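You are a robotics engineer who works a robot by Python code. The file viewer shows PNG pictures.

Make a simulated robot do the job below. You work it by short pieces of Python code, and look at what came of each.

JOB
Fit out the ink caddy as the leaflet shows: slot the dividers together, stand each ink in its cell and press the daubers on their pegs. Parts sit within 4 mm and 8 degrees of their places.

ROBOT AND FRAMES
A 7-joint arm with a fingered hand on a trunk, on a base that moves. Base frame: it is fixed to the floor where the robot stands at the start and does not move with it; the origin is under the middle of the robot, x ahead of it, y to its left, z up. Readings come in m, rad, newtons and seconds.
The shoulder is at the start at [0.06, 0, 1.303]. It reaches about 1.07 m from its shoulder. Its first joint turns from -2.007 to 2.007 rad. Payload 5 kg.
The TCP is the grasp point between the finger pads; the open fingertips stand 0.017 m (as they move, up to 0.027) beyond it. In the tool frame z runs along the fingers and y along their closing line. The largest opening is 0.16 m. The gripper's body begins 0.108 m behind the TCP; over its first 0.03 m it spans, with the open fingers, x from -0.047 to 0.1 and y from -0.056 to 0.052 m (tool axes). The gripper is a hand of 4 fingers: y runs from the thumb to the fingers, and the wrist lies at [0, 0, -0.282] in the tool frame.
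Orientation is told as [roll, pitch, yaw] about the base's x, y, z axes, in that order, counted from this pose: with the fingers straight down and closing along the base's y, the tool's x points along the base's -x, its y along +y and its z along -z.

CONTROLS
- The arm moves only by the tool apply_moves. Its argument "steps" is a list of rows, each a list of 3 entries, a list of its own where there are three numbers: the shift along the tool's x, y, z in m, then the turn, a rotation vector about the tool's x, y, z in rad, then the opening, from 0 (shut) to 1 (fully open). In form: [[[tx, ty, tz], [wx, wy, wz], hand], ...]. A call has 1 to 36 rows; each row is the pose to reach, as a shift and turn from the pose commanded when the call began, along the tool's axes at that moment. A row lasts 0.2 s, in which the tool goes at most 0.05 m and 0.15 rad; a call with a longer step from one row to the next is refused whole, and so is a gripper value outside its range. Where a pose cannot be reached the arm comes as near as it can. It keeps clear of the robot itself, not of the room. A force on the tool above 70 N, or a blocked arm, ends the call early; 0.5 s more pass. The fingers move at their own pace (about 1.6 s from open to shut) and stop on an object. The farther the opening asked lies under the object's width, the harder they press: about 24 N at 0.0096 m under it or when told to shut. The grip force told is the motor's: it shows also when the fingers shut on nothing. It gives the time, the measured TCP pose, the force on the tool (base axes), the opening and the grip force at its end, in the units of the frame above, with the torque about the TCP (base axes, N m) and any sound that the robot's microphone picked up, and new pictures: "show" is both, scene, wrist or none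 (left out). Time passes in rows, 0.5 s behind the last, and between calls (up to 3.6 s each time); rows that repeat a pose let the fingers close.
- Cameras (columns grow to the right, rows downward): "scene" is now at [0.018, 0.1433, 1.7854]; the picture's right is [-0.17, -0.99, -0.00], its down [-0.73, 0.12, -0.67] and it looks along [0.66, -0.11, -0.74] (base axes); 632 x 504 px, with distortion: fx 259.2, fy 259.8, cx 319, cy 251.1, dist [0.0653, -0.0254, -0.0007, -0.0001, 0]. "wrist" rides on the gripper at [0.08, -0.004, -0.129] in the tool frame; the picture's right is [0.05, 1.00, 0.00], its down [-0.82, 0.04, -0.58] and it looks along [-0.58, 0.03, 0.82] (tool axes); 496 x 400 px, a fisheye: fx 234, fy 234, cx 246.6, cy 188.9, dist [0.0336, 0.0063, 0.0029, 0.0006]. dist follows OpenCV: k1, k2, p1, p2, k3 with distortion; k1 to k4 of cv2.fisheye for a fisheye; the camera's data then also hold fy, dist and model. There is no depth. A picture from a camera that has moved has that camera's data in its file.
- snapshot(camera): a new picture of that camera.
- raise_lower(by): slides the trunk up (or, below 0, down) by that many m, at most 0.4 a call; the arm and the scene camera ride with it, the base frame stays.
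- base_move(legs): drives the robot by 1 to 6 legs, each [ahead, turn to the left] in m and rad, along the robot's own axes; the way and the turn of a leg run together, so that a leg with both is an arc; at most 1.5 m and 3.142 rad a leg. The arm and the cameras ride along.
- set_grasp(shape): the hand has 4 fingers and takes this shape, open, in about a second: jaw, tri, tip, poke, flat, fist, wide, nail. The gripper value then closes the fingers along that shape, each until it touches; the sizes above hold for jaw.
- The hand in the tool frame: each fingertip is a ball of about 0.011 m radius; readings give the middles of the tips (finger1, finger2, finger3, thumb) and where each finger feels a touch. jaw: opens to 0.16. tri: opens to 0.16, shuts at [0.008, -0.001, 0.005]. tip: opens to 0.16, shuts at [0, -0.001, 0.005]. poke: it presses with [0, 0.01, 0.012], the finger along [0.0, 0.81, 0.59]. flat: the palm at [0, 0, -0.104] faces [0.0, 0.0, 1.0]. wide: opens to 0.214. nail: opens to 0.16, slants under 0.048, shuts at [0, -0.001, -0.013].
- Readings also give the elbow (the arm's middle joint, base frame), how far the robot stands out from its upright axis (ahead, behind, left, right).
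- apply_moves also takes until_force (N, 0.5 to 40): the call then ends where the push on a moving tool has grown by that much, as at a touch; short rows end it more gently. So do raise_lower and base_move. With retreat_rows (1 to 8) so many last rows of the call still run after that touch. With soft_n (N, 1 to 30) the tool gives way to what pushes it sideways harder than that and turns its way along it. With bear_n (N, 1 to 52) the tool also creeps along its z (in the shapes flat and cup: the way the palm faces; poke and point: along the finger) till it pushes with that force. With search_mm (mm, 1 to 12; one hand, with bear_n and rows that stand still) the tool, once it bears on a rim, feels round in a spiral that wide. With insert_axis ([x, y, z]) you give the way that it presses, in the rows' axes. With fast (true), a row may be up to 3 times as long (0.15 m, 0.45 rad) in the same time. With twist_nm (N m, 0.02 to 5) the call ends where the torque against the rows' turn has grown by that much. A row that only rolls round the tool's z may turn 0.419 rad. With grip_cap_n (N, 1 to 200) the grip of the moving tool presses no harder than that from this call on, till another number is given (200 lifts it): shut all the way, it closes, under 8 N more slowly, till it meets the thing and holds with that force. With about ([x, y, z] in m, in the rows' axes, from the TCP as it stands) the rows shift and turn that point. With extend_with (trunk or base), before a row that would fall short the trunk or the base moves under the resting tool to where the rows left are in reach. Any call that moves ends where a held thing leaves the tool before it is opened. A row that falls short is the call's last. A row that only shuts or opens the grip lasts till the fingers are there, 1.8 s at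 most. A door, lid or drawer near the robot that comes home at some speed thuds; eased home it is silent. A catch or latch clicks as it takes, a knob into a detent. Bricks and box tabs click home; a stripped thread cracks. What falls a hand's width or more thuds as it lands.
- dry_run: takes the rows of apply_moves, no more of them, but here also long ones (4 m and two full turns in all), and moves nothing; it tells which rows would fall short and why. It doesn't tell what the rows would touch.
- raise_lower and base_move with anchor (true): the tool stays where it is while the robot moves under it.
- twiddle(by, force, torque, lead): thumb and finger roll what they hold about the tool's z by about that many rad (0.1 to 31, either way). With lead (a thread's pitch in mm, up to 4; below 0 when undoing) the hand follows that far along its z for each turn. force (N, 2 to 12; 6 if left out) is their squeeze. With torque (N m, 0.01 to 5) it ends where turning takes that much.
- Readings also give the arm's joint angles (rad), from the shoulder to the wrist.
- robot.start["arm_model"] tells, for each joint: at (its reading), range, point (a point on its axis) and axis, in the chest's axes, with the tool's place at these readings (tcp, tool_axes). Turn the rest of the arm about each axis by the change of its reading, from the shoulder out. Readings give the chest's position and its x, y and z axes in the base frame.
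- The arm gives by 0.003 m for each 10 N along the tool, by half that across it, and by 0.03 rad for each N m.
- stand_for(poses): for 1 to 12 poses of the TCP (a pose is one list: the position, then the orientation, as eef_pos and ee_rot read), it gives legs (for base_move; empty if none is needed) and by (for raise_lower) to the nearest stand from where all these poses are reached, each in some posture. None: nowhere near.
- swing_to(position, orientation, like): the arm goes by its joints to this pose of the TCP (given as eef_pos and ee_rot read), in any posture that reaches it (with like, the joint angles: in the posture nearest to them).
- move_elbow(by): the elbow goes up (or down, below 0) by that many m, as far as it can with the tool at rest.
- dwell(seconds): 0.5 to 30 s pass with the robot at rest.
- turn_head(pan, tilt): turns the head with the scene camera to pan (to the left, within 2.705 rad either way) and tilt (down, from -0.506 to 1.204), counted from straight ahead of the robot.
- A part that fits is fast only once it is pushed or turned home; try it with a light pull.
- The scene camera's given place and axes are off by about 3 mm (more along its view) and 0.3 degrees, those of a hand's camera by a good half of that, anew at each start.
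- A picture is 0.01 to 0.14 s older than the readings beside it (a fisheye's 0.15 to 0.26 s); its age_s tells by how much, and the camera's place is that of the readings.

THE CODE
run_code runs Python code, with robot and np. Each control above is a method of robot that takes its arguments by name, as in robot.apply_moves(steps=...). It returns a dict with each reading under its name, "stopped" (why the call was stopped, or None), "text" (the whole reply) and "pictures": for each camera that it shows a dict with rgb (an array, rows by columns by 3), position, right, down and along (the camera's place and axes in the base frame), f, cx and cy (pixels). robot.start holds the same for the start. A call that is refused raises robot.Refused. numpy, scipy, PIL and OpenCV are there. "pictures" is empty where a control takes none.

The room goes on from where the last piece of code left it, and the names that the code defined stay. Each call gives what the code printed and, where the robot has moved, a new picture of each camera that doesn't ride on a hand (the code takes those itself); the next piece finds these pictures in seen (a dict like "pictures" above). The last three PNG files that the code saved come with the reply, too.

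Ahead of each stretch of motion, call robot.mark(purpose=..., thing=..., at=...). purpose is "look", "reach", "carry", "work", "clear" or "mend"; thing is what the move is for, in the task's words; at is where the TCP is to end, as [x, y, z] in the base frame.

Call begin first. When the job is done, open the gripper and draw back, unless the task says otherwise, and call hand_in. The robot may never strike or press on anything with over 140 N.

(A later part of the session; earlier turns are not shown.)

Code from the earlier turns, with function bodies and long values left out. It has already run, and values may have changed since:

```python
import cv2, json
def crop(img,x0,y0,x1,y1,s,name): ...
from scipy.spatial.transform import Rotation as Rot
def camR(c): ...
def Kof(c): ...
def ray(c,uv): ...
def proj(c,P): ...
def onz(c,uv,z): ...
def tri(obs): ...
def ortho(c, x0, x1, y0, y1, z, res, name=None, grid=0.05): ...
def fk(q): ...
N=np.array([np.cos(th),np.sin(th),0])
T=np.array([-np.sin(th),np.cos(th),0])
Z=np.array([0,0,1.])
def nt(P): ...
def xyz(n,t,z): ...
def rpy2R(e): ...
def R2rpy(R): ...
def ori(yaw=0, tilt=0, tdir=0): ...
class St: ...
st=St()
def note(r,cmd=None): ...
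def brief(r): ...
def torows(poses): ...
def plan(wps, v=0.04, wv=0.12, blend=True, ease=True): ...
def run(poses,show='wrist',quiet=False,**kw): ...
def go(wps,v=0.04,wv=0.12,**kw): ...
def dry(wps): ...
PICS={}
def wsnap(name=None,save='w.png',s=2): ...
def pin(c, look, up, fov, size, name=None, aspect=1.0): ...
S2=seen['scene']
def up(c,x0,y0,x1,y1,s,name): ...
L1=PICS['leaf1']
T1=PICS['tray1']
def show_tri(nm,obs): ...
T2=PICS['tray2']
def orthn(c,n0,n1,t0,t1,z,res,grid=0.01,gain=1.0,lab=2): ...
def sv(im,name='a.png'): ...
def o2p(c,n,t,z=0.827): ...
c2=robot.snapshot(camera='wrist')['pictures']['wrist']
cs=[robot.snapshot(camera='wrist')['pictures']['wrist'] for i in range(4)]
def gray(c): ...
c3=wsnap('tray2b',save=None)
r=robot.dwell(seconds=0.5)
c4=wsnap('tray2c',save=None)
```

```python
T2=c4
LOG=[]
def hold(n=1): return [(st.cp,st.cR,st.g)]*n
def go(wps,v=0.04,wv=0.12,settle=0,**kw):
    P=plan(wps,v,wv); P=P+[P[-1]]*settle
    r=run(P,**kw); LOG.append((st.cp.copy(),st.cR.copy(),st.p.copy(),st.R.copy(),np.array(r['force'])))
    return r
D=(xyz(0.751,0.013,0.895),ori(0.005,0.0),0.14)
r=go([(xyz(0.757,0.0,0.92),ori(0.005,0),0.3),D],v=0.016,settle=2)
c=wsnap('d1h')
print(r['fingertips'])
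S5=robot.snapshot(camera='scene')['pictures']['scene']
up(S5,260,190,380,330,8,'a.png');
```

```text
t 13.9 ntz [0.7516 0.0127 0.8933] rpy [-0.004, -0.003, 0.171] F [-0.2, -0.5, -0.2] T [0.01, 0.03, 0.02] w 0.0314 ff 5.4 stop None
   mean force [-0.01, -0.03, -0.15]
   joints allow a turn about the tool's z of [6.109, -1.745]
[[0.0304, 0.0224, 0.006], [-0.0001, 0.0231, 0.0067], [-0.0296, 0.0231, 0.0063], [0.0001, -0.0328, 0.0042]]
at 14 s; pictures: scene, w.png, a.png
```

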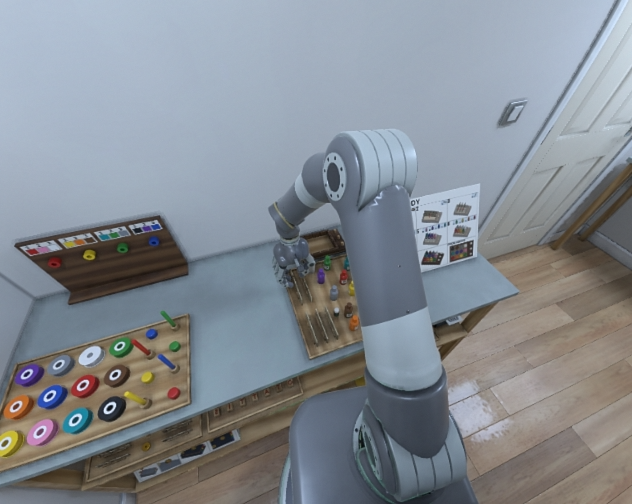

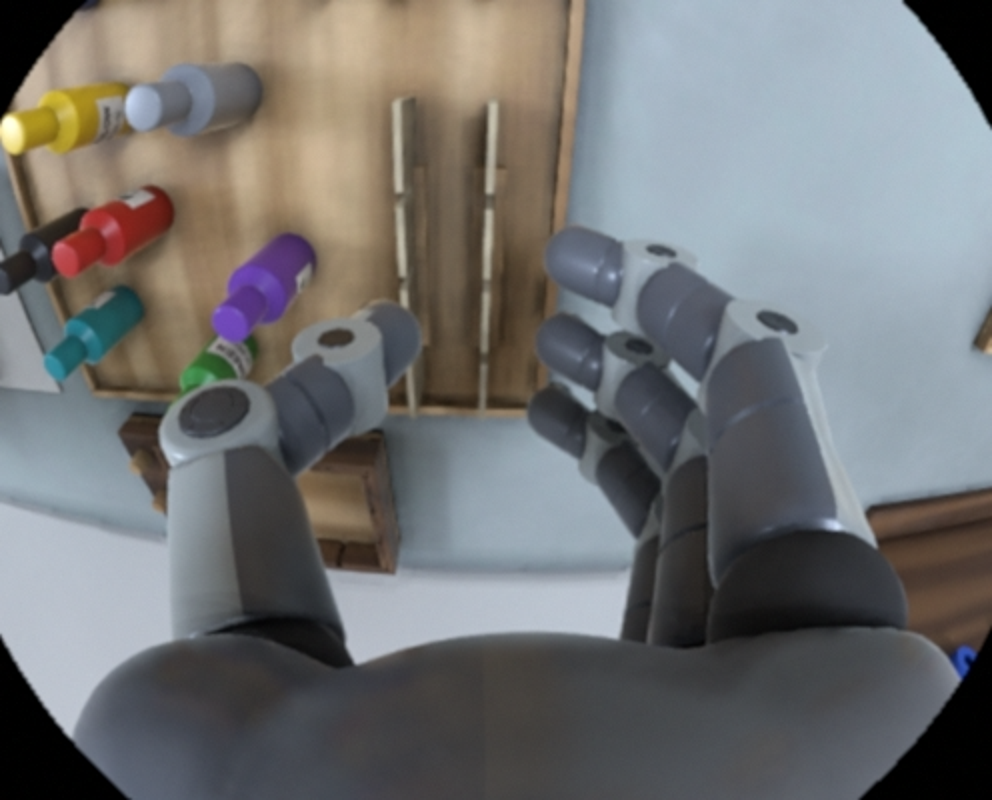

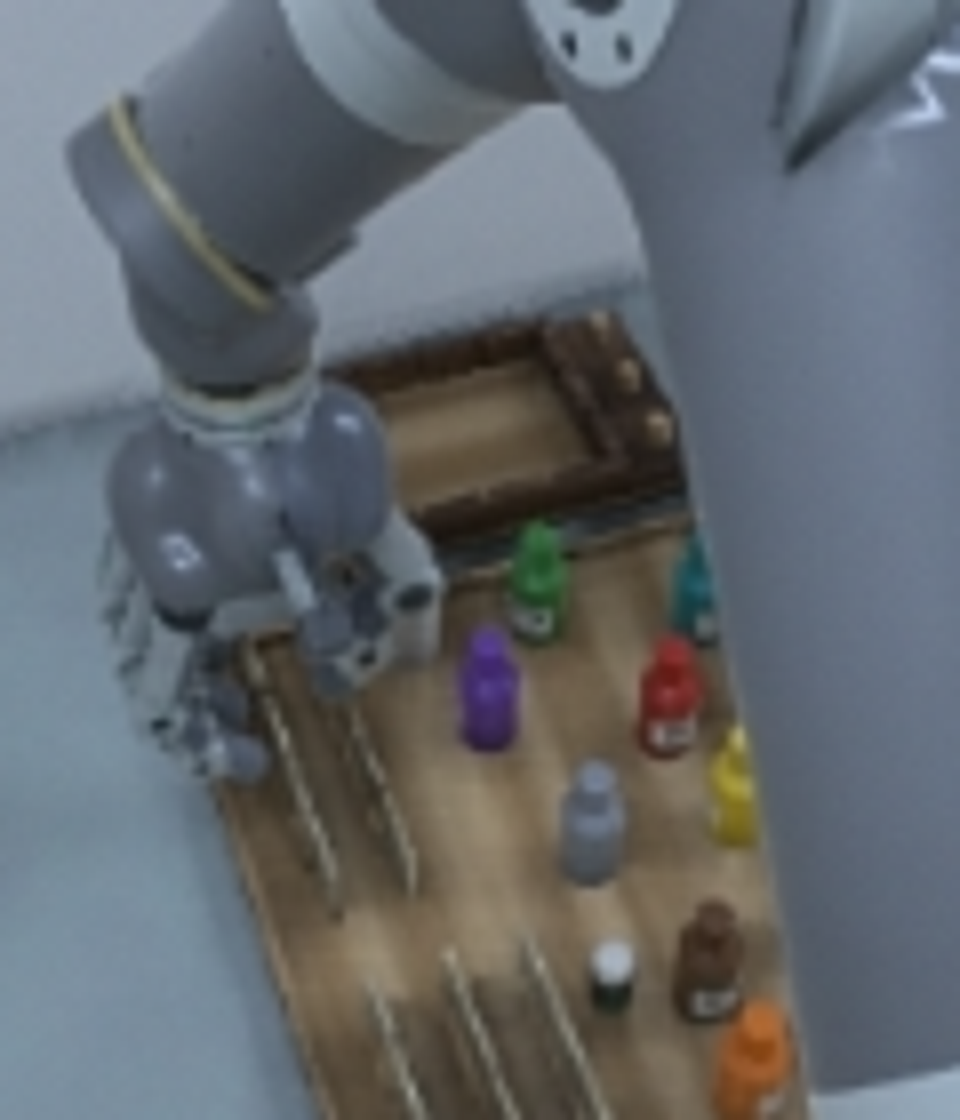

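```python
r=robot.dwell(seconds=0.5);note(r,(st.cp,st.cR));brief(r);print(r['fingertips'])
c=wsnap('d1h')
CT=np.array([0.08,-0.004,-0.129])
def mount():
    Rs=Rot.from_matrix([c_['R'].T@camR(c_) for c_ in PICS.values()]).mean().as_matrix()
    ps=np.mean([c_['R'].T@(c_['position']-c_['tcp']) for c_ in PICS.values()],0)
    return ps,Rs
mp,mR=mount();print(mp,mR.T)
def toolcam(c):
    d=dict(c);d['position']=mp;d['right'],d['down'],d['along']=mR.T;return d
def plane_view(c,o,ex,ey,xr,yr,res,gain=1.0,grid=0.01):
    xs=np.arange(xr[0],xr[1],res);ys=np.arange(yr[0],yr[1],res)
    X,Y=np.meshgrid(xs,ys)
    uv=proj(c,np.array(o)+X.reshape(-1,1)*np.array(ex)+Y.reshape(-1,1)*np.array(ey)).astype(np.float32).reshape(*X.shape,2)
    im=cv2.remap(c['rgb'],uv[...,0],uv[...,1],cv2.INTER_CUBIC)
    im=np.ascontiguousarray((255*(im/255.)**(1/gain)).astype(np.uint8))
    if grid:
        for k in range(int(np.ceil(xr[0]/grid)),int(xr[1]/grid)+1):
            for j in range(int(np.ceil(yr[0]/grid)),int(yr[1]/grid)+1):
                u=int(round((k*grid-xr[0])/res));v=int(round((j*grid-yr[0])/res))
                cv2.circle(im,(u,v),1,(255,0,0),-1)
                if j==int(np.ceil(yr[0]/grid)) and k%2==0: cv2.putText(im,'%d'%round(k*grid*1000),(u-10,v+15),0,0.4,(255,0,0),1)
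                if k==int(np.ceil(xr[0]/grid)) and j%2==0: cv2.putText(im,'%d'%round(j*grid*1000),(u+4,v+4),0,0.4,(255,0,0),1)
    return im
tc=toolcam(c)
im=plane_view(tc,[0,0,0],[0,1,0],[0,0,1],(-0.11,0.11),(-0.09,0.04),0.0002,1.3)
tp=np.array(r['fingertips'])
for q in tp[[1,3]]: cv2.circle(im,(int((q[1]+0.11)/0.0002),int((q[2]+0.09)/0.0002)),55,(0,255,0),1)
sv(im,'a.png')
sv(orthn(c,0.66,0.86,-0.05,0.05,0.837,0.0002),'b.png')
```

```text
t 14.5 ntz [0.7516 0.0127 0.8933] rpy [-0.004, -0.003, 0.171] F [0.4, 0.0, -0.1] T [-0.01, 0.01, 0.0] w 0.0243 ff 0.0 stop None
   mean force [-0.01, 0.09, -0.11]
[[0.0308, 0.0194, 0.0057], [-0.0002, 0.0195, 0.0062], [-0.0301, 0.0204, 0.0061], [0.0002, -0.0248, 0.0031]]
[ 0.081  -0.0035 -0.1285] [[ 0.0519  0.9987 -0.002 ]
 [-0.8154  0.0412 -0.5774]
 [-0.5765  0.0315  0.8165]]
at 14 s; pictures: scene, w.png, a.png, b.png
```

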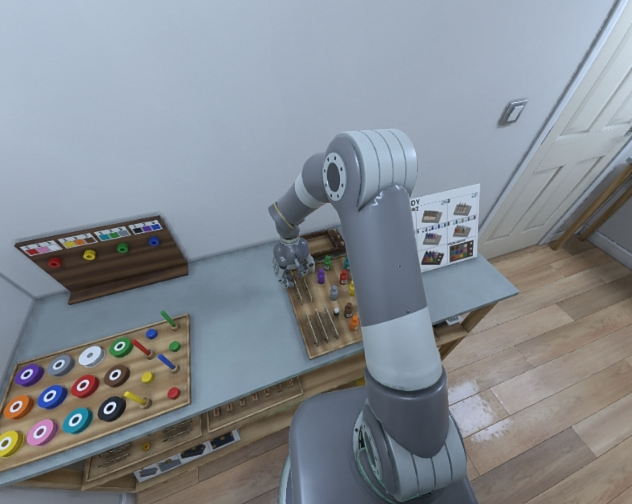

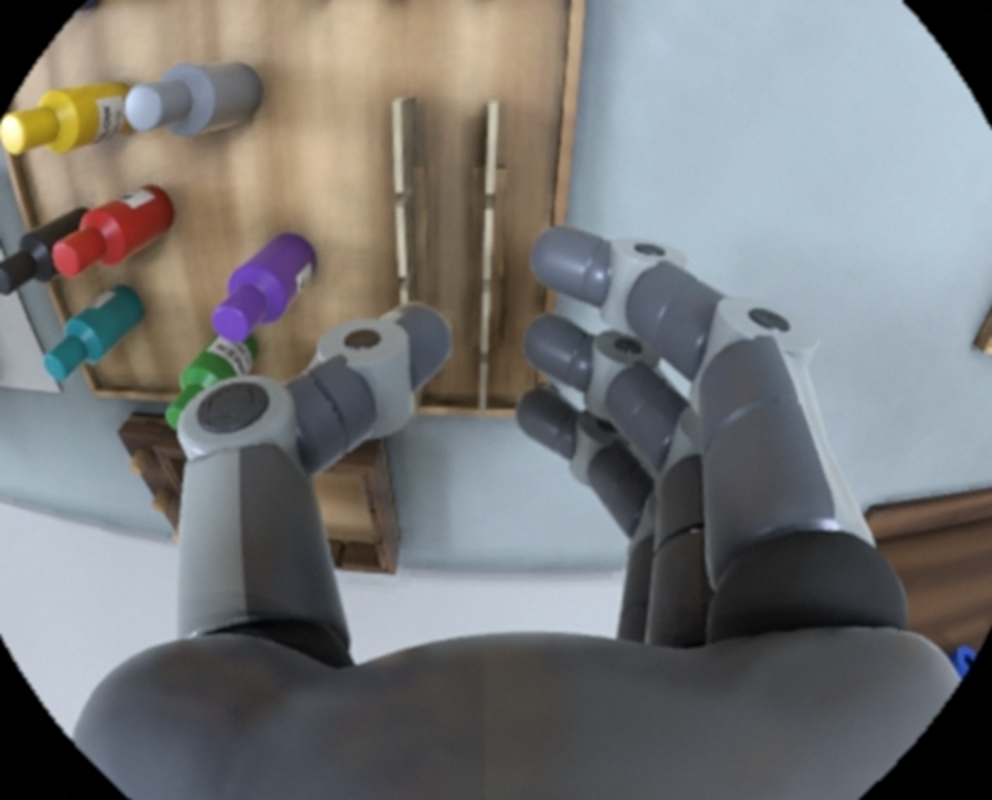

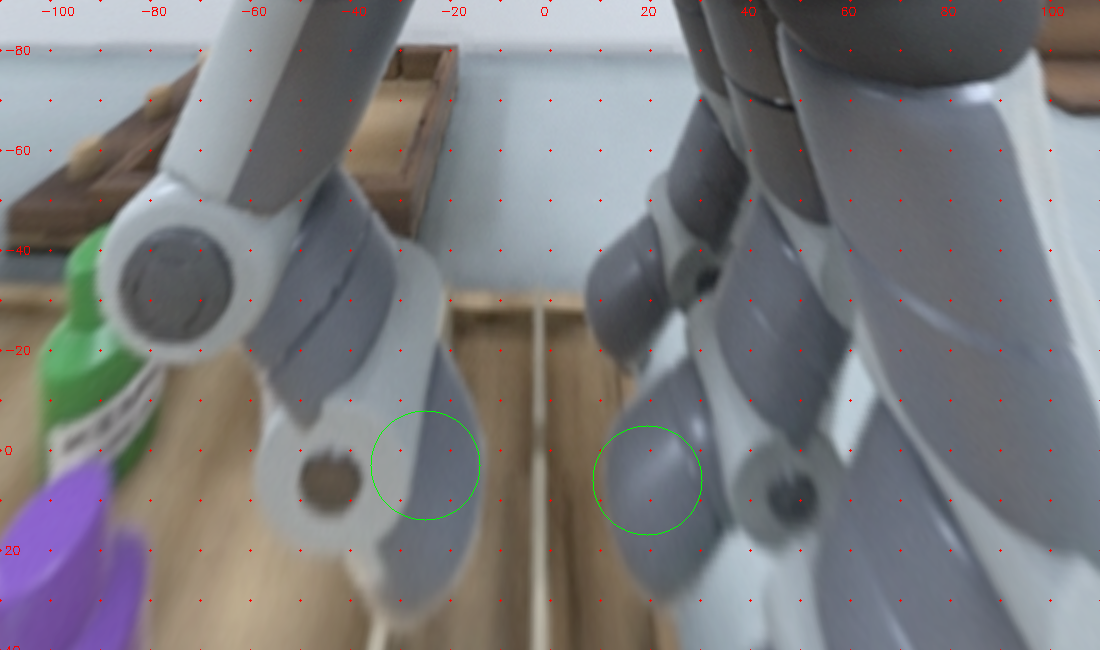

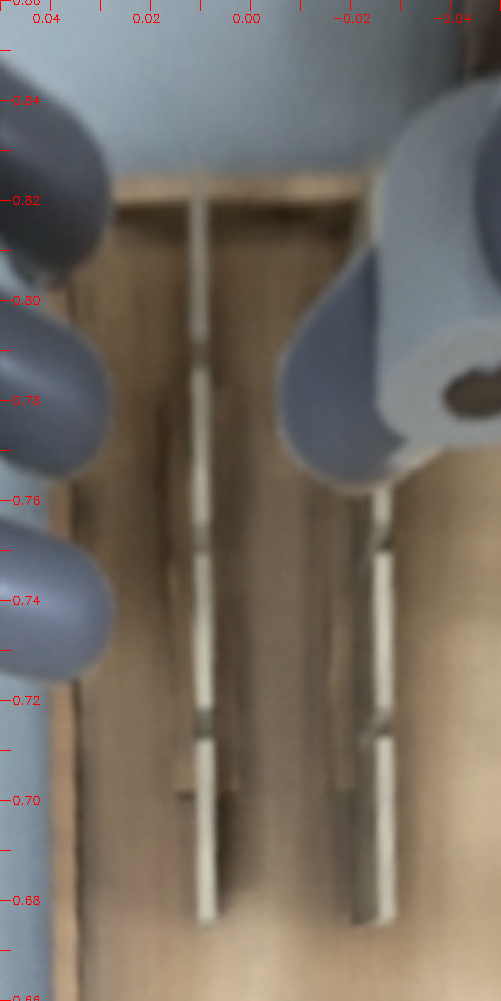

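```python
D1=PICS['d1h']
f1=up(S5,490,85,540,135,10,'a.png')
f2=up(L1,30,235,85,295,10,'b.png')
f3=up(S2,440,215,560,335,8,'c.png')
for c_ in (T1,T2,D1):
    im=orthn(c_,0.98,1.08,-0.05,0.04,0.80,0.0005,grid=0).astype(float)
    pr=(im[...,0]-im[...,2])[:,20:160].mean(1); 
    g_=np.abs(np.gradient(cv2.GaussianBlur(pr[:,None],(1,9),2)[:,0])); print(1.08-np.argmax(g_)*0.0005)
# finger1 joints
for uv in [(768,319),(648,249)]:
    d=ray(tc,[(uv[0]/2-.25,uv[1]/2-.25)])[0];print(mp+d*(0.041-mp[0])/d[0])
for uv in [(818,340),(815,355),(878,550)]:
    d=ray(tc,[(uv[0]/2-.25,uv[1]/2-.25)])[0];print('edge',mp+d*(0.041-mp[0])/d[0])
```

```text
1.0265
1.034
1.0295
[ 0.041   0.0605 -0.0444]
[ 0.041   0.0425 -0.0054]
edge [ 0.041   0.0701 -0.0522]
edge [ 0.041   0.0645 -0.0589]
edge [ 0.041   0.0462 -0.1052]
at 14 s; pictures: a.png, b.png, c.png
```

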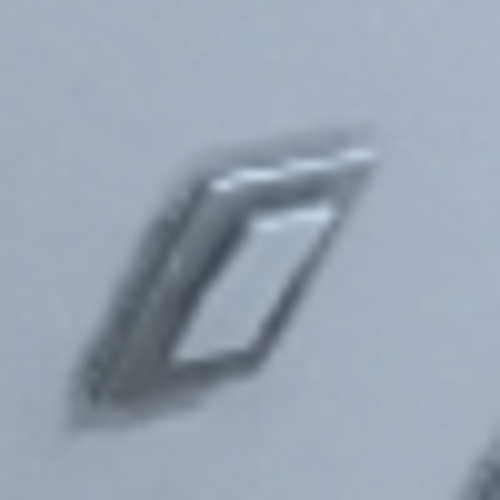

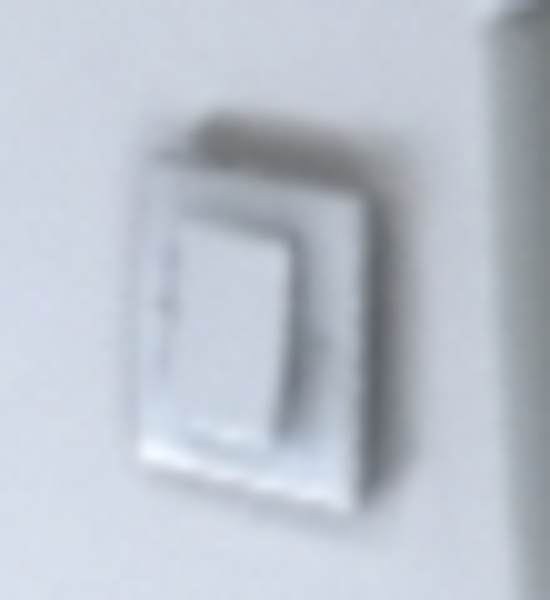

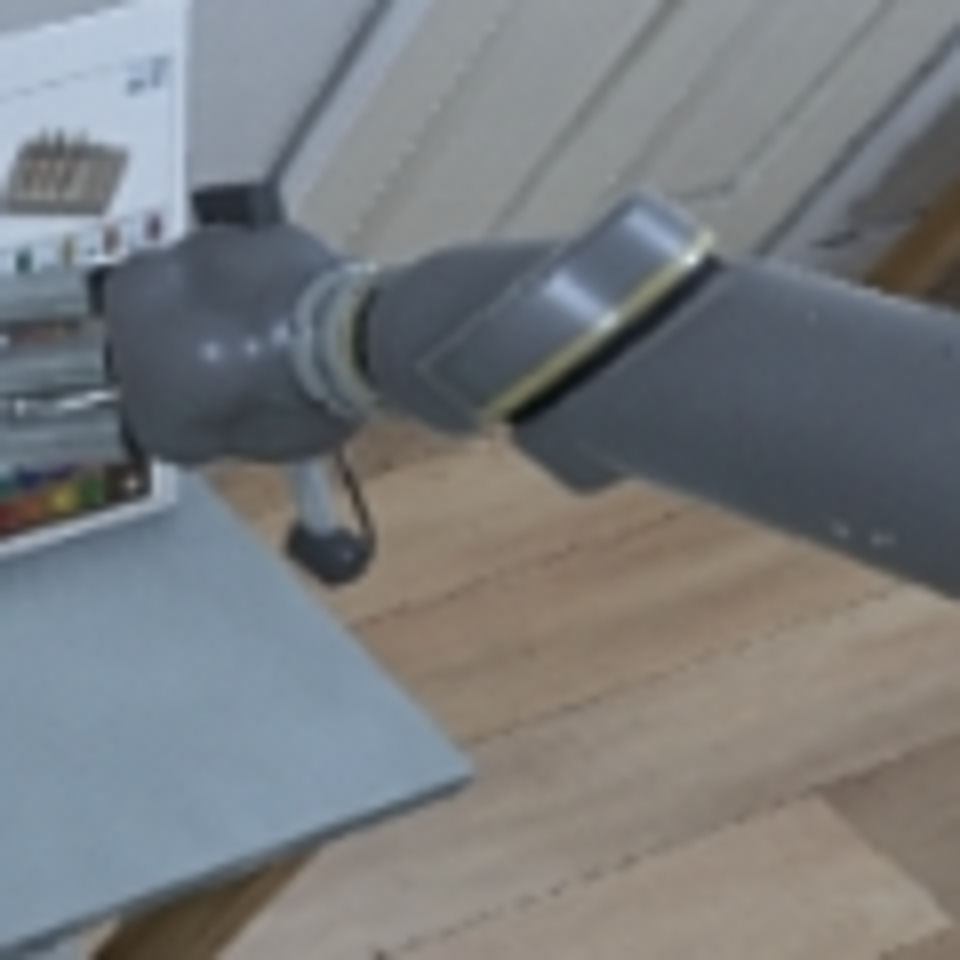

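```python
show_tri('sw top-left',[(S5,f1(212,186)),(L1,f2(358,503))])
show_tri('sw top-right',[(S5,f1(376,154)),(L1,f2(140,460))])
show_tri('sw bot-left',[(S5,f1(103,400)),(L1,f2(362,195))])
# caddy: points on four pictures
sv(np.vstack([orthn(c_,0.86,1.04,-0.27,-0.03,0.827,0.0003,gain=1.5) for c_ in (T2,D1)]),'a.png')
```

```text
sw top-left [ 1.0395 -0.9971  1.238 ] [array([ 0.1, -0. ]), array([ 0.1, -0. ])]
sw top-right [ 1.0367 -1.0766  1.2408] [array([ 0.4, -0.1]), array([ 0.4, -0.1])]
sw bot-left [ 1.0405 -0.9987  1.1555] [array([ 0.1, -0. ]), array([ 0.2, -0.1])]
at 14 s; pictures: a.png
```

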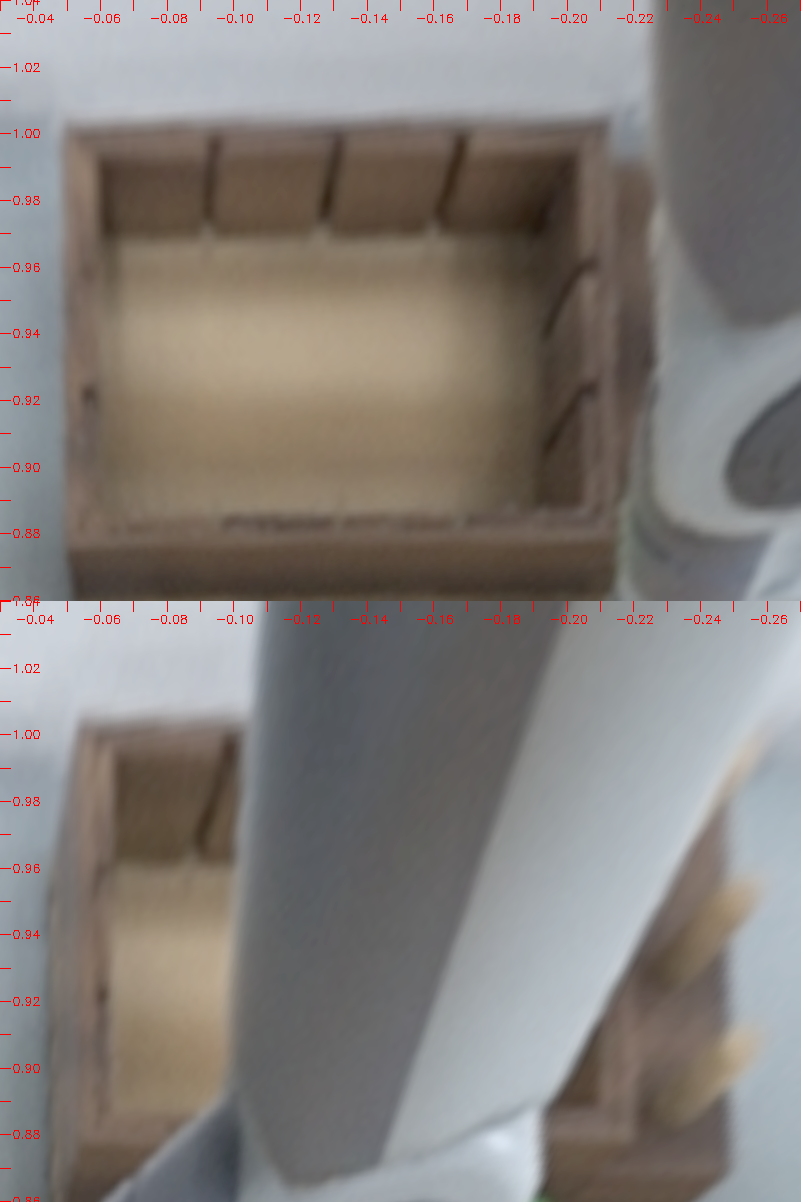

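```python
from scipy.ndimage import map_coordinates
from scipy.optimize import least_squares
BOT={'white':(0.8197,-0.067),'green':(0.813,-0.133),'teal':(0.7835,-0.211),'purple':(0.757,-0.088),'red':(0.7255,-0.1685),'black':(0.731,-0.2255),'grey':(0.671,-0.107),'yellow':(0.668,-0.181)}
for k,uv in {'pink':(332,104),'orange':(547,90),'blue':(407,204),'brown':(536,189)}.items():
    BOT[k]=tuple(nt(onz(T1,[(uv[0]/2-.25,uv[1]/2-.25)],0.871)[0])[:2])
def samp(c,uv):
    f=c['rgb'].astype(np.float32)
    return np.stack([map_coordinates(f[...,k],[uv[...,1],uv[...,0]],order=3,mode='nearest') for k in range(3)],-1)
def capfit(c,n,t,z=0.871,r0=0.008,it=3,span=100,w=0.004):
    ctr=np.array([n,t]);cn=nt(c['position'])
    for i in range(it):
        a0=np.arctan2(*(ctr-cn[:2])[::-1]); an=a0+np.radians(np.linspace(-span,span,31))
        rs=np.linspace(r0-w,r0+w,33)
        Q=ctr+rs[None,:,None]*np.stack([np.cos(an),np.sin(an)],-1)[:,None,:]
        uv=proj(c,Q[...,:1].reshape(-1,1)*N+Q[...,1:].reshape(-1,1)*T+z*Z).reshape(31,33,2)
        I=samp(c,uv);g=np.linalg.norm(np.gradient(I,axis=1),axis=2)
        k=g[:,2:-2].argmax(1)+2
        E=Q[np.arange(31),k]
        s=least_squares(lambda x:np.r_[np.linalg.norm(E-x[:2],axis=1)-x[2],(x[2]-r0)*1.0],np.r_[ctr,r0],loss='soft_l1',f_scale=0.0003)
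        ctr=s.x[:2];w=max(0.002,w*0.6)
    return ctr,s.x[2],np.std(s.fun)
vis={'leaf1':['white','green','teal','red'],'tray1':list(BOT),'tray2c':['white','green','teal','purple','red','black','yellow'],'d1h':['teal','purple','red','grey','yellow']}
OBS={}
for k,L in vis.items():
    for b in L:
        ctr,rr,e=capfit(PICS[k],*BOT[b],span=85); print(k,b,ctr,round(rr,4),round(e,5)); OBS[k,b]=proj(PICS[k],xyz(*ctr,0.871))[0]
sv(np.hstack([orthn(c_,0.66,0.85,-0.04,0.03,0.837,0.0002,lab=1) for c_ in (T1,T2,D1)]),'a.png')
```

```text
leaf1 white [ 0.824  -0.0615] 0.0075 0.00027
leaf1 green [ 0.8146 -0.1297] 0.0078 0.00037
leaf1 teal [ 0.7866 -0.2075] 0.0087 0.00018
leaf1 red [ 0.7296 -0.1644] 0.0084 0.00036
tray1 white [ 0.8193 -0.0666] 0.0085 0.00022
tray1 green [ 0.8111 -0.1331] 0.0089 0.00028
tray1 teal [ 0.784  -0.2108] 0.0084 0.00054
tray1 purple [ 0.7566 -0.0879] 0.0087 0.00064
tray1 red [ 0.7249 -0.1683] 0.0079 0.00026
tray1 black [ 0.7321 -0.2255] 0.0077 0.0002
tray1 grey [ 0.6707 -0.1067] 0.0084 0.00035
tray1 yellow [ 0.6676 -0.1811] 0.0087 0.00016
tray1 pink [ 0.5467 -0.2298] 0.0081 0.00015
tray1 orange [ 0.5383 -0.1267] 0.0079 0.00078
tray1 blue [ 0.5973 -0.1928] 0.0088 0.00033
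tray1 brown [ 0.5887 -0.1291] 0.0087 0.00041
tray2c white [ 0.818  -0.0679] 0.0087 0.00015
tray2c green [ 0.8104 -0.135 ] 0.0087 0.00029
tray2c teal [ 0.7819 -0.2134] 0.0083 0.00028
tray2c purple [ 0.7549 -0.0886] 0.0087 0.00034
tray2c red [ 0.7231 -0.1714] 0.0081 0.00015
tray2c black [ 0.7303 -0.2287] 0.0079 0.00046
tray2c yellow [ 0.6653 -0.1844] 0.0078 0.00047
d1h teal [ 0.7824 -0.2185] 0.0076 0.0004
d1h purple [ 0.7553 -0.0932] 0.0088 0.00034
d1h red [ 0.7231 -0.1765] 0.0083 0.00022
d1h grey [ 0.6677 -0.1074] 0.008 0.00105
d1h yellow [ 0.6649 -0.1753] 0.0083 0.00094
at 14 s; pictures: a.png
```

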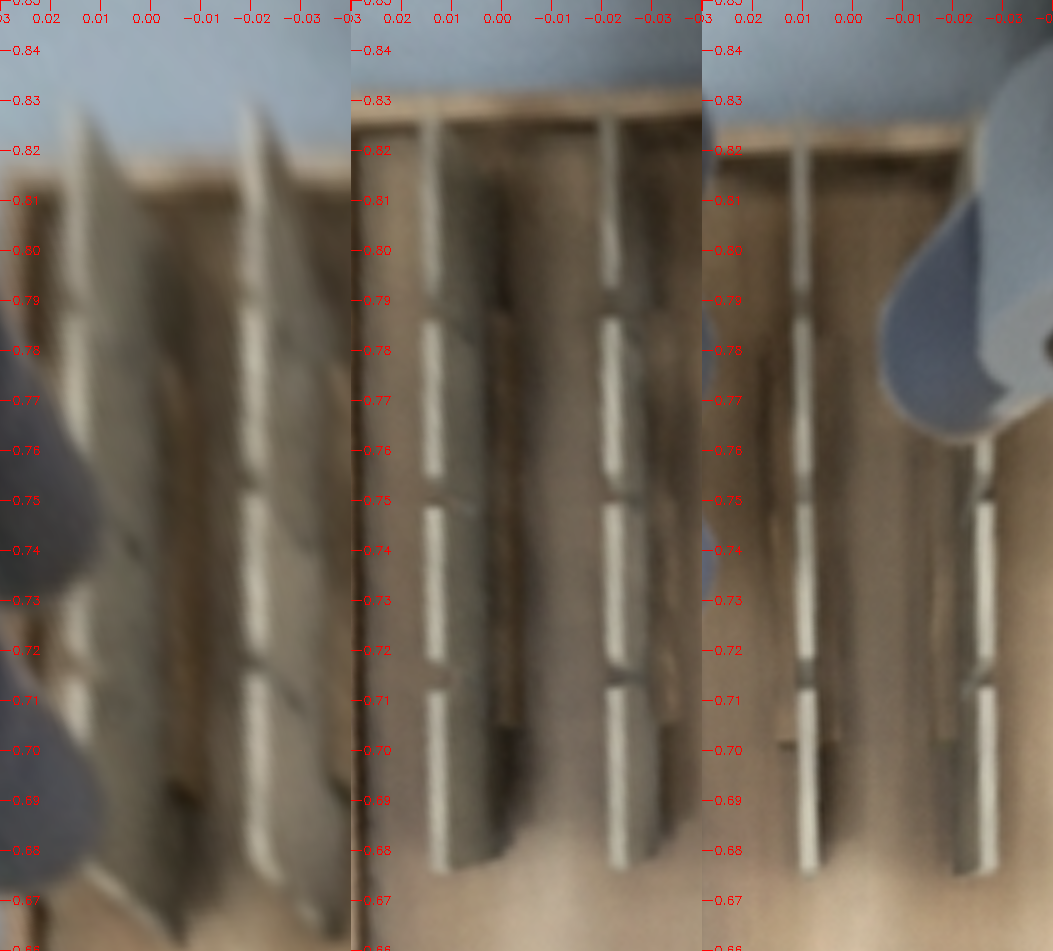

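```python
def px(im_t1,im_n1,res,u,v): return (im_n1-v*res,im_t1-u*res)
def addobs(k,name,n,t,z): OBS[k,name]=proj(PICS[k],xyz(n,t,z))[0]
for j,(k,L) in enumerate({'tray1':{'LA':(78,671),'LC':(75,301),'RA':(253,661),'RB':(251,478),'RC':(249,297)},
 'tray2c':{'LA':(437,678),'LB':(434,491),'LC':(433,304),'RA':(617,675),'RB':(613,491),'RC':(611,304),'LE':(439,872),'RE':(620,868)},
 'd1h':{'LA':(808,673),'LB':(805,488),'LC':(803,302),'RA':(987,672),'LE':(809,874),'RE':(989,871)}}.items()):
    for nm,(u,v) in L.items(): addobs(k,nm,*px(0.03,0.85,0.0002,u-351*j,v),0.837)
for k,L in {'tray1':{'cBL':(1.001,-0.049),'cBR':(1.002,-0.210),'gF2':(0.885,-0.1305),'gF3':(0.885,-0.1665),'gB1':(0.961,-0.0975),'gB3':(0.961,-0.165)},
            'tray2c':{'cBL':(1.0025,-0.049),'cBR':(1.0045,-0.213),'gF2':(0.8835,-0.1315),'gF3':(0.884,-0.1685),'gB1':(0.971,-0.092),'gB3':(0.9715,-0.1605),'gL1':(0.922,-0.0565)},
            'd1h':{'cBL':(1.003,-0.054),'gB1':(0.964,-0.0885),'gL1':(0.922,-0.0605)}}.items():
    for nm,(n_,t_) in L.items(): addobs(k,nm,n_,t_,0.827)
OBS.pop(('d1h','grey'));OBS.pop(('d1h','yellow'))
def pert(c,x):
    d=dict(c);d['position']=c['position']+x[:3];R_=Rot.from_rotvec(x[3:]).as_matrix()@camR(c);d['right'],d['down'],d['along']=R_.T;return d
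def BA(OBS,sig={}):
    cams=sorted({k for k,_ in OBS});names=sorted({n_ for _,n_ in OBS if sum(1 for a,b in OBS if b==n_)>1})
    P0=np.array([tri([(PICS[k],OBS[k,n_]) for k in cams if (k,n_) in OBS])[0] for n_ in names])
    def f(x):
        res=[];P=x[6*len(cams):].reshape(-1,3)
        for i,k in enumerate(cams):
            c_=pert(PICS[k],x[6*i:6*i+6]);ix=[j for j,n_ in enumerate(names) if (k,n_) in OBS]
            res.append(((proj(c_,P[ix])-np.array([OBS[k,names[j]] for j in ix]))/0.3).ravel())
            s_=sig.get(k,1)
            res.append(x[6*i:6*i+3]/(0.0012*s_));res.append(x[6*i+3:6*i+6]/(0.003*s_))
        return np.concatenate(res)
    s=least_squares(f,np.r_[np.zeros(6*len(cams)),P0.ravel()],loss='soft_l1',x_scale=1e-3)
    print('rms',np.std(s.fun))
    for i,k in enumerate(cams): print(k,nt(s.x[6*i:6*i+3]),nt(s.x[6*i+3:6*i+6]))
    P=s.x[6*len(cams):].reshape(-1,3)
    for n_,q in zip(names,P): print(n_,nt(q))
    return {k:pert(PICS[k],s.x[6*i:6*i+6]) for i,k in enumerate(cams)},dict(zip(names,nt(P)))
CAM,PT=BA(OBS,{'leaf1':1.5,'tray1':1.5})
```

```text
rms 0.5553473851522871
d1h [0.0003 0.0012 0.    ] [-0.0003 -0.0002  0.0012]
leaf1 [-0.0017  0.0009  0.0009] [ 0.0013 -0.0001  0.0037]
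tray1 [ 0.0005 -0.0014 -0.0008] [-0.     -0.0035  0.0018]
tray2c [ 0.     -0.0007 -0.    ] [ 0.0003  0.0016 -0.0017]
LA [0.714  0.01   0.8424]
LB [0.7504 0.0106 0.8424]
LC [0.7871 0.0111 0.8414]
LE [0.6756 0.0098 0.8421]
RA [ 0.7145 -0.0249  0.8428]
RB [ 0.7499 -0.0247  0.8438]
RC [ 0.7866 -0.024   0.8427]
RE [ 0.6762 -0.0254  0.8412]
black [ 0.7288 -0.2248  0.8764]
cBL [ 0.9953 -0.0509  0.8319]
cBR [ 0.994  -0.2096  0.8338]
gB1 [ 0.9878 -0.0946  0.8115]
gB3 [ 0.9863 -0.1666  0.813 ]
gF2 [ 0.8785 -0.1312  0.8328]
gF3 [ 0.8782 -0.1668  0.8336]
gL1 [ 0.9178 -0.0578  0.8306]
green [ 0.807  -0.1343  0.8757]
purple [ 0.7534 -0.0891  0.8752]
red [ 0.722  -0.1694  0.876 ]
teal [ 0.7795 -0.2106  0.8756]
white [ 0.8143 -0.069   0.8763]
yellow [ 0.6657 -0.1817  0.8765]
at 14 s; pictures: none, as the robot has not moved
```

```python
def sync(gain=0.3):
    st.cp=st.cp+gain*(st.p-st.cp)
    st.cR=Rot.from_rotvec(gain*Rot.from_matrix(st.R@st.cR.T).as_rotvec()).as_matrix()@st.cR
def tcp_from_cam(c):
    R_=camR(c)@mR.T; return c['position']-R_@mp,R_
q,R_=tcp_from_cam(CAM['d1h']);print(nt(q),R2rpy(R_),nt(st.cp),nt(st.p))
for nm in('LE','LA','LB','LC'): print(nm,R_.T@(xyz(*PT[nm])-q))
sync(0.7)
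r=go([(xyz(0.7505,0.0125,0.864),ori(0.011,0),0.075)],v=0.015,settle=2)
c=wsnap('d1h2');tc=toolcam(c);print(r['fingertips'])
def tview(c,z,xr=(-0.09,0.09),yr=(-0.05,0.05),res=0.0002,gain=1.2):
    # tool-frame plane at depth z: columns = tool y, rows = -tool x
    return plane_view(toolcam(c),[0,0,z],[0,1,0],[-1,0,0],yr,(-xr[1],-xr[0]),res,gain)
sv(np.hstack([tview(c,0.0205),tview(c,0.005)]),'a.png')
```

```text
[0.7515 0.0131 0.8936] [-0.0025 -0.0013  0.1713] [0.751 0.013 0.895] [0.7516 0.0127 0.8933]
LE [ 0.076  -0.0031  0.0514]
LA [ 0.0375 -0.0029  0.0512]
LB [ 0.0012 -0.0024  0.0512]
LC [-0.0355 -0.0019  0.0523]
t 15.9 ntz [0.751  0.0124 0.8632] rpy [-0.002, -0.002, 0.18] F [-0.2, -0.7, 0.5] T [0.01, 0.0, -0.01] w 0.014 ff 0.2 stop None
   mean force [-0.39, -0.13, -0.2]
   joints allow a turn about the tool's z of [6.109, -1.745]
[[0.0301, 0.0157, 0.0058], [0.0002, 0.0164, 0.0052], [-0.0297, 0.0166, 0.006], [0.0008, -0.0158, 0.0034]]
at 16 s; pictures: scene, w.png, a.png
```

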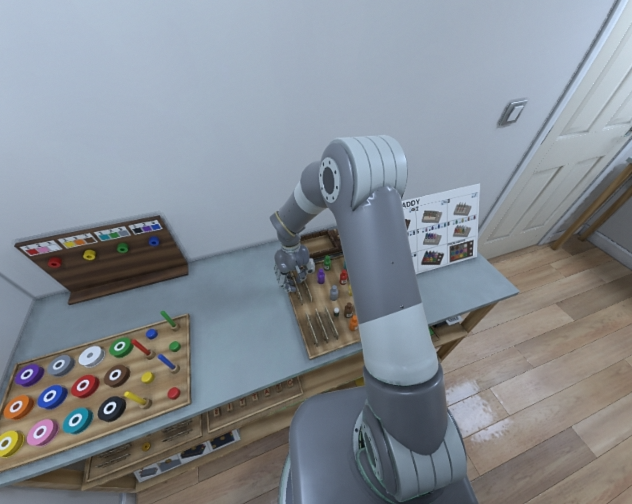

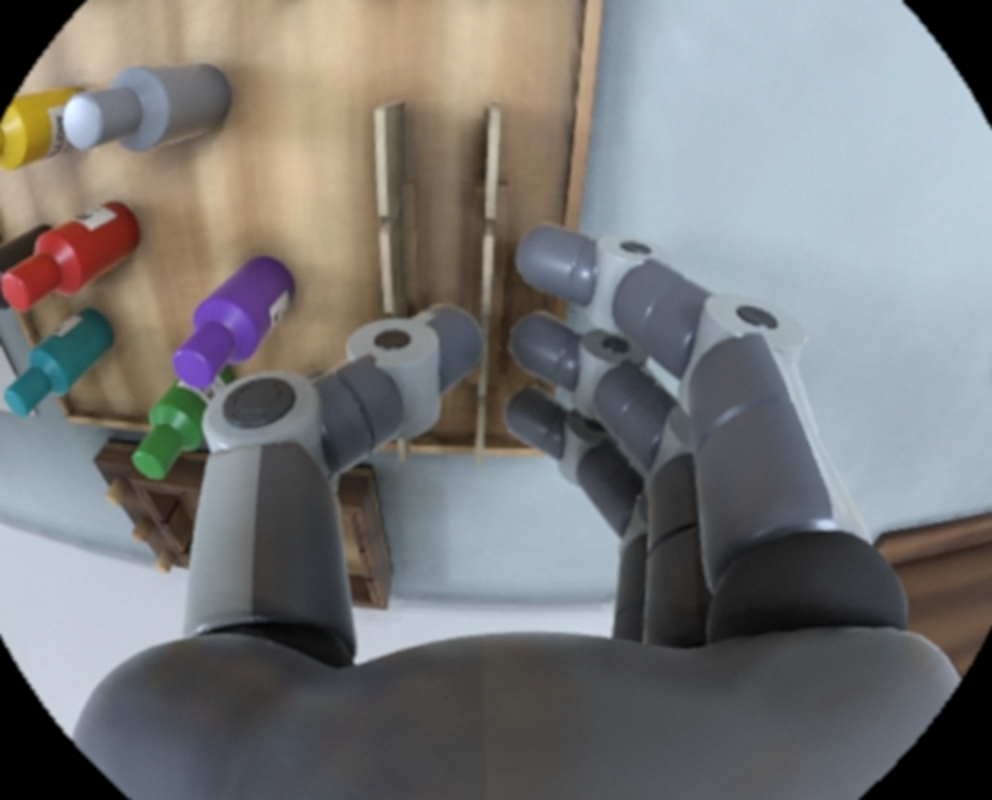

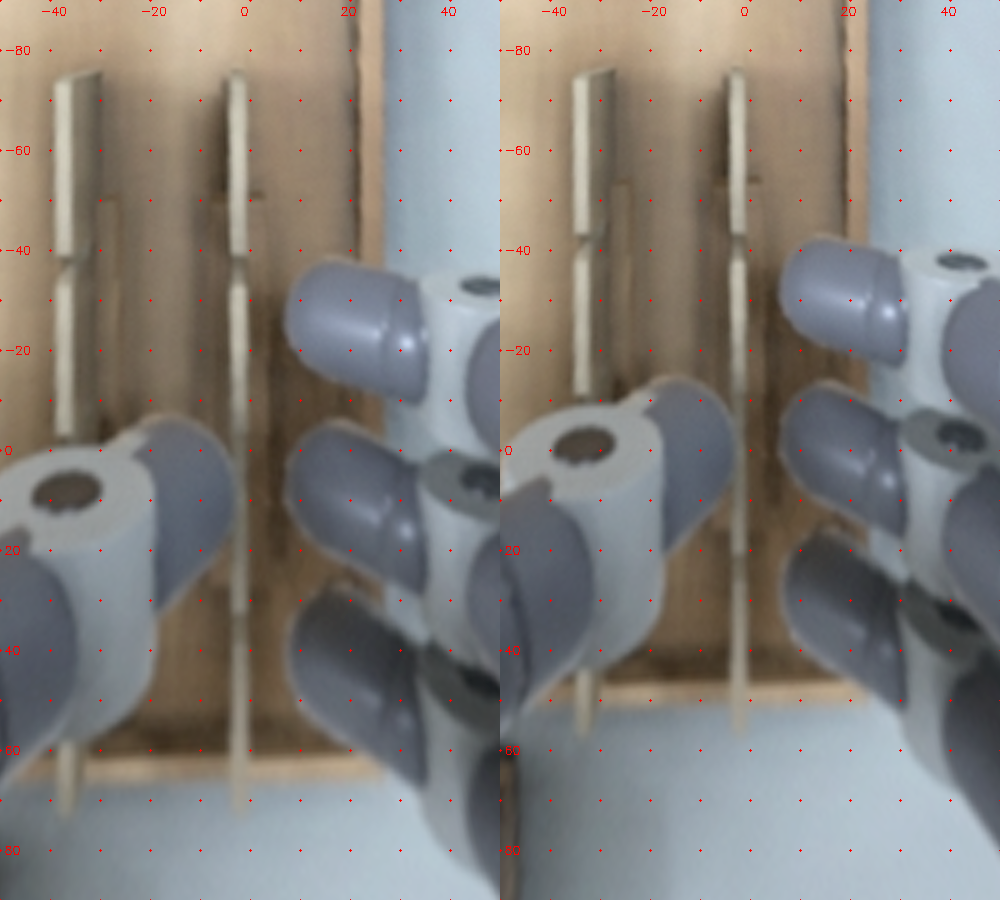

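```python
def rel(n=0,t=0,z=0): return st.cp+xyz(n,t,z)
p0=st.cp.copy()
r=go([(p0+xyz(0,-0.0023,-0.006),None,None),(p0+xyz(0,-0.0023,-0.0238),None,None)],v=0.006,until_force=2.5)
print(r['fingertips'],[k for k in r if 'touch' in k or 'feel' in k])
c=wsnap('d1g0')
```

```text
t 17.6 ntz [0.7502 0.0114 0.8397] rpy [-0.002, -0.002, 0.18] F [-0.7, 0.9, 0.5] T [-0.06, 0.01, 0.0] w 0.0111 ff 0.0 stop None
   touch [None, None, None, [0.001, -0.0367, -0.0019]]
   joints allow a turn about the tool's z of [6.109, -1.92]
[[0.0301, 0.0157, 0.0058], [0.0002, 0.0164, 0.0052], [-0.0297, 0.0166, 0.006], [0.0002, -0.0187, 0.004]] ['touch']
at 18 s; pictures: scene, w.png
```

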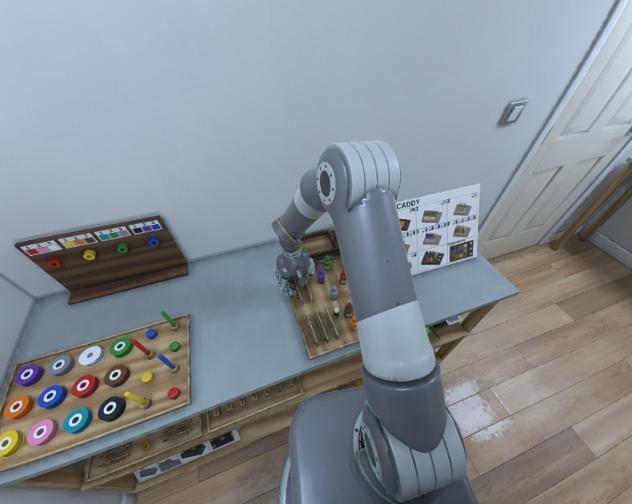

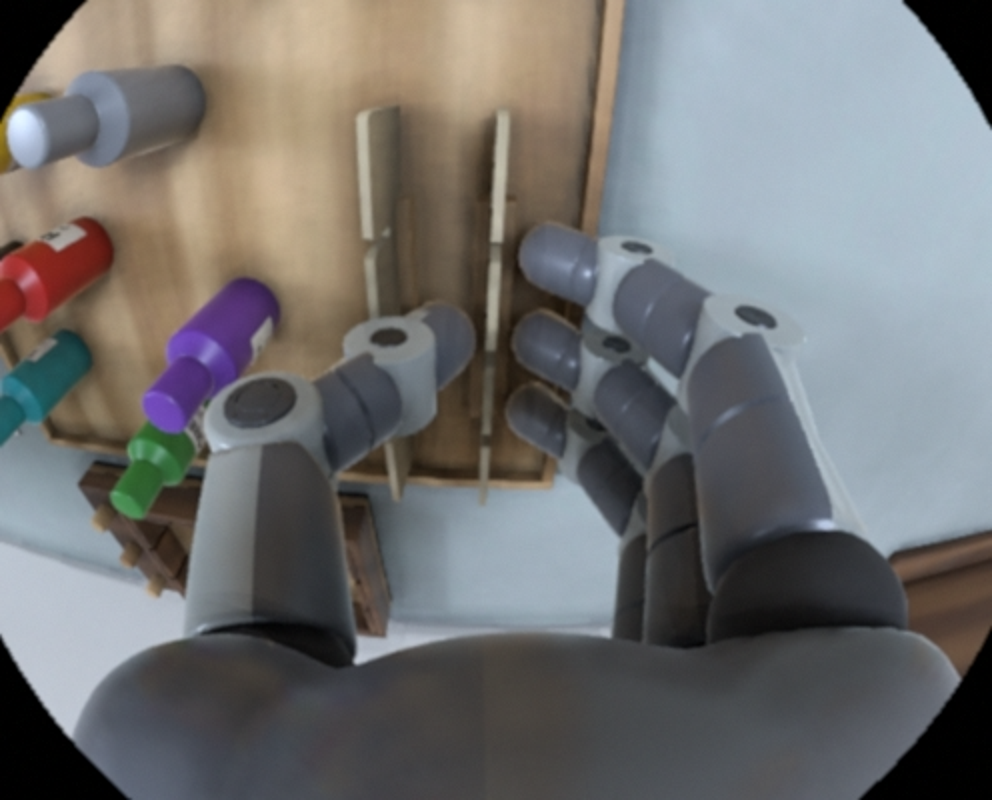

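```python
r=run([(st.cp,st.cR,0.0)]*3,grip_cap_n=12)
print(r['fingertips'])
c=wsnap('d1g1')
sv(tview(c,-0.002),'a.png')
```

```text
t 19.1 ntz [0.7502 0.0114 0.8394] rpy [-0.002, -0.002, 0.18] F [-0.3, 0.9, -0.1] T [0.03, 0.0, 0.04] w 0.0 ff 12.2 stop None
   mean force [-0.04, 0.23, 0.34]
   touch [[0.0303, 0.0022, 0.0066], [0.0001, 0.0013, 0.006], [-0.0299, 0.0015, 0.0061], [0.0002, -0.002, 0.004]]
   joints allow a turn about the tool's z of [6.109, -1.92]
[[0.0303, 0.0097, 0.006], [0.0004, 0.0099, 0.0055], [-0.0299, 0.0103, 0.0076], [0.0005, -0.0121, 0.0031]]
at 19 s; pictures: scene, w.png, a.png
```

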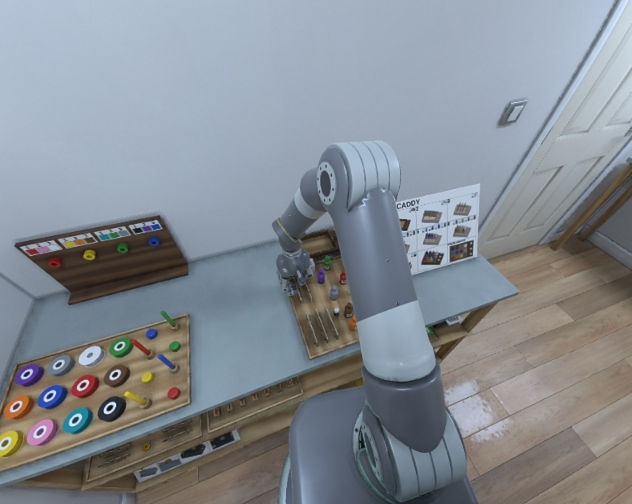

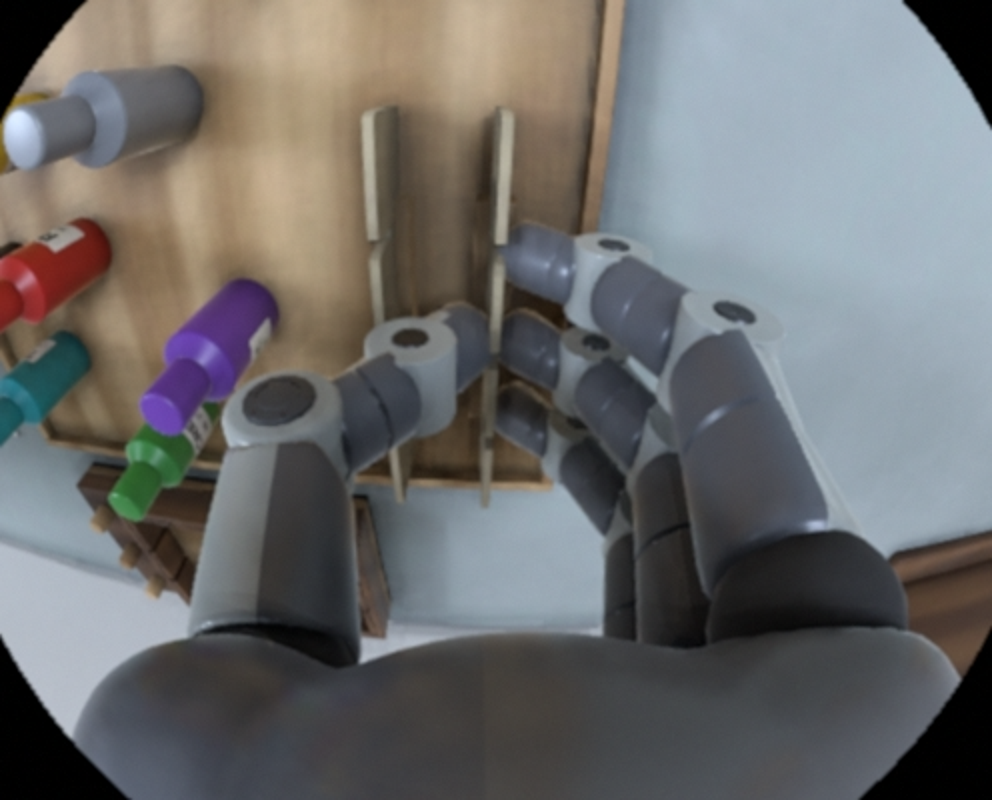

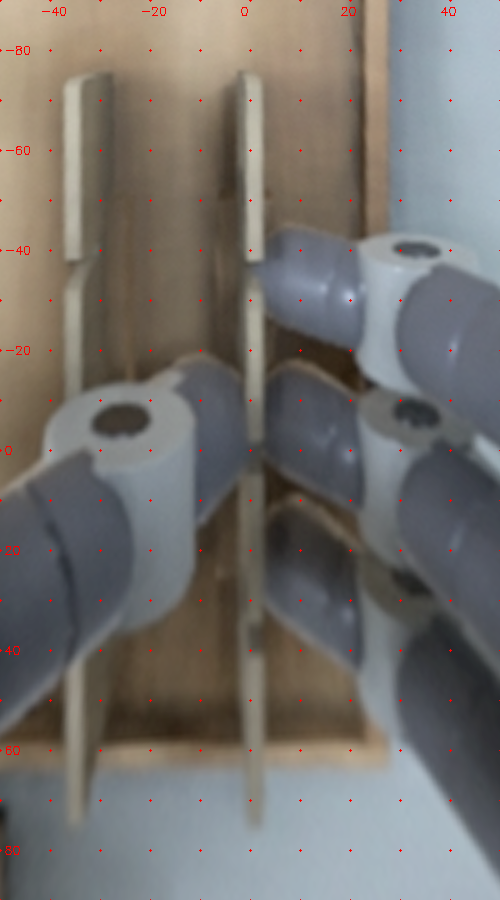

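```python
p0=st.cp.copy();Y90=-np.pi/2+0.01
wp=[(xyz(0.775,0.005,0.915),ori(-0.15),None),(xyz(0.90,-0.10,0.92),ori(-1.35),None),(xyz(0.918,-0.1305,0.90),ori(Y90),None),(xyz(0.918,-0.1305,0.877),ori(Y90),None)]
dry([(p0+Z*0.03,None,None)]+wp)
robot.mark(purpose="carry",thing="long divider",at=list(xyz(0.918,-0.1305,0.841)))
P=plan([(p0+Z*0.004,None,None)],ease=False)+plan([(p0+Z*0.012,None,None)],ease=False)+plan([(p0+Z*0.028,None,None)],ease=False)
r=run(P)
c=wsnap('d1l');print(r['fingertips'])
```

```text
every row is in reach
fingertips at the last pose, as now bent (base frame): [[0.931, 0.059, 0.87], [0.937, 0.029, 0.87], [0.942, 0.0, 0.869], [0.915, 0.025, 0.872]]
t 20.2 ntz [0.7515 0.0108 0.8666] rpy [0.003, 0.006, 0.18] F [0.0, 0.2, -0.2] T [0.02, -0.01, 0.01] w 0.0 ff 11.7 stop None
   touch [[0.03, 0.001, 0.0053], [0.0006, 0.0006, 0.0056], [-0.0299, 0.0015, 0.0064], [0.0004, -0.0021, 0.0044]]
   joints allow a turn about the tool's z of [6.109, -1.745]
[[0.0303, 0.0097, 0.006], [0.0004, 0.0099, 0.0055], [-0.0299, 0.0085, 0.0068], [0.0005, -0.0121, 0.0031]]
at 20 s; pictures: scene, w.png
```

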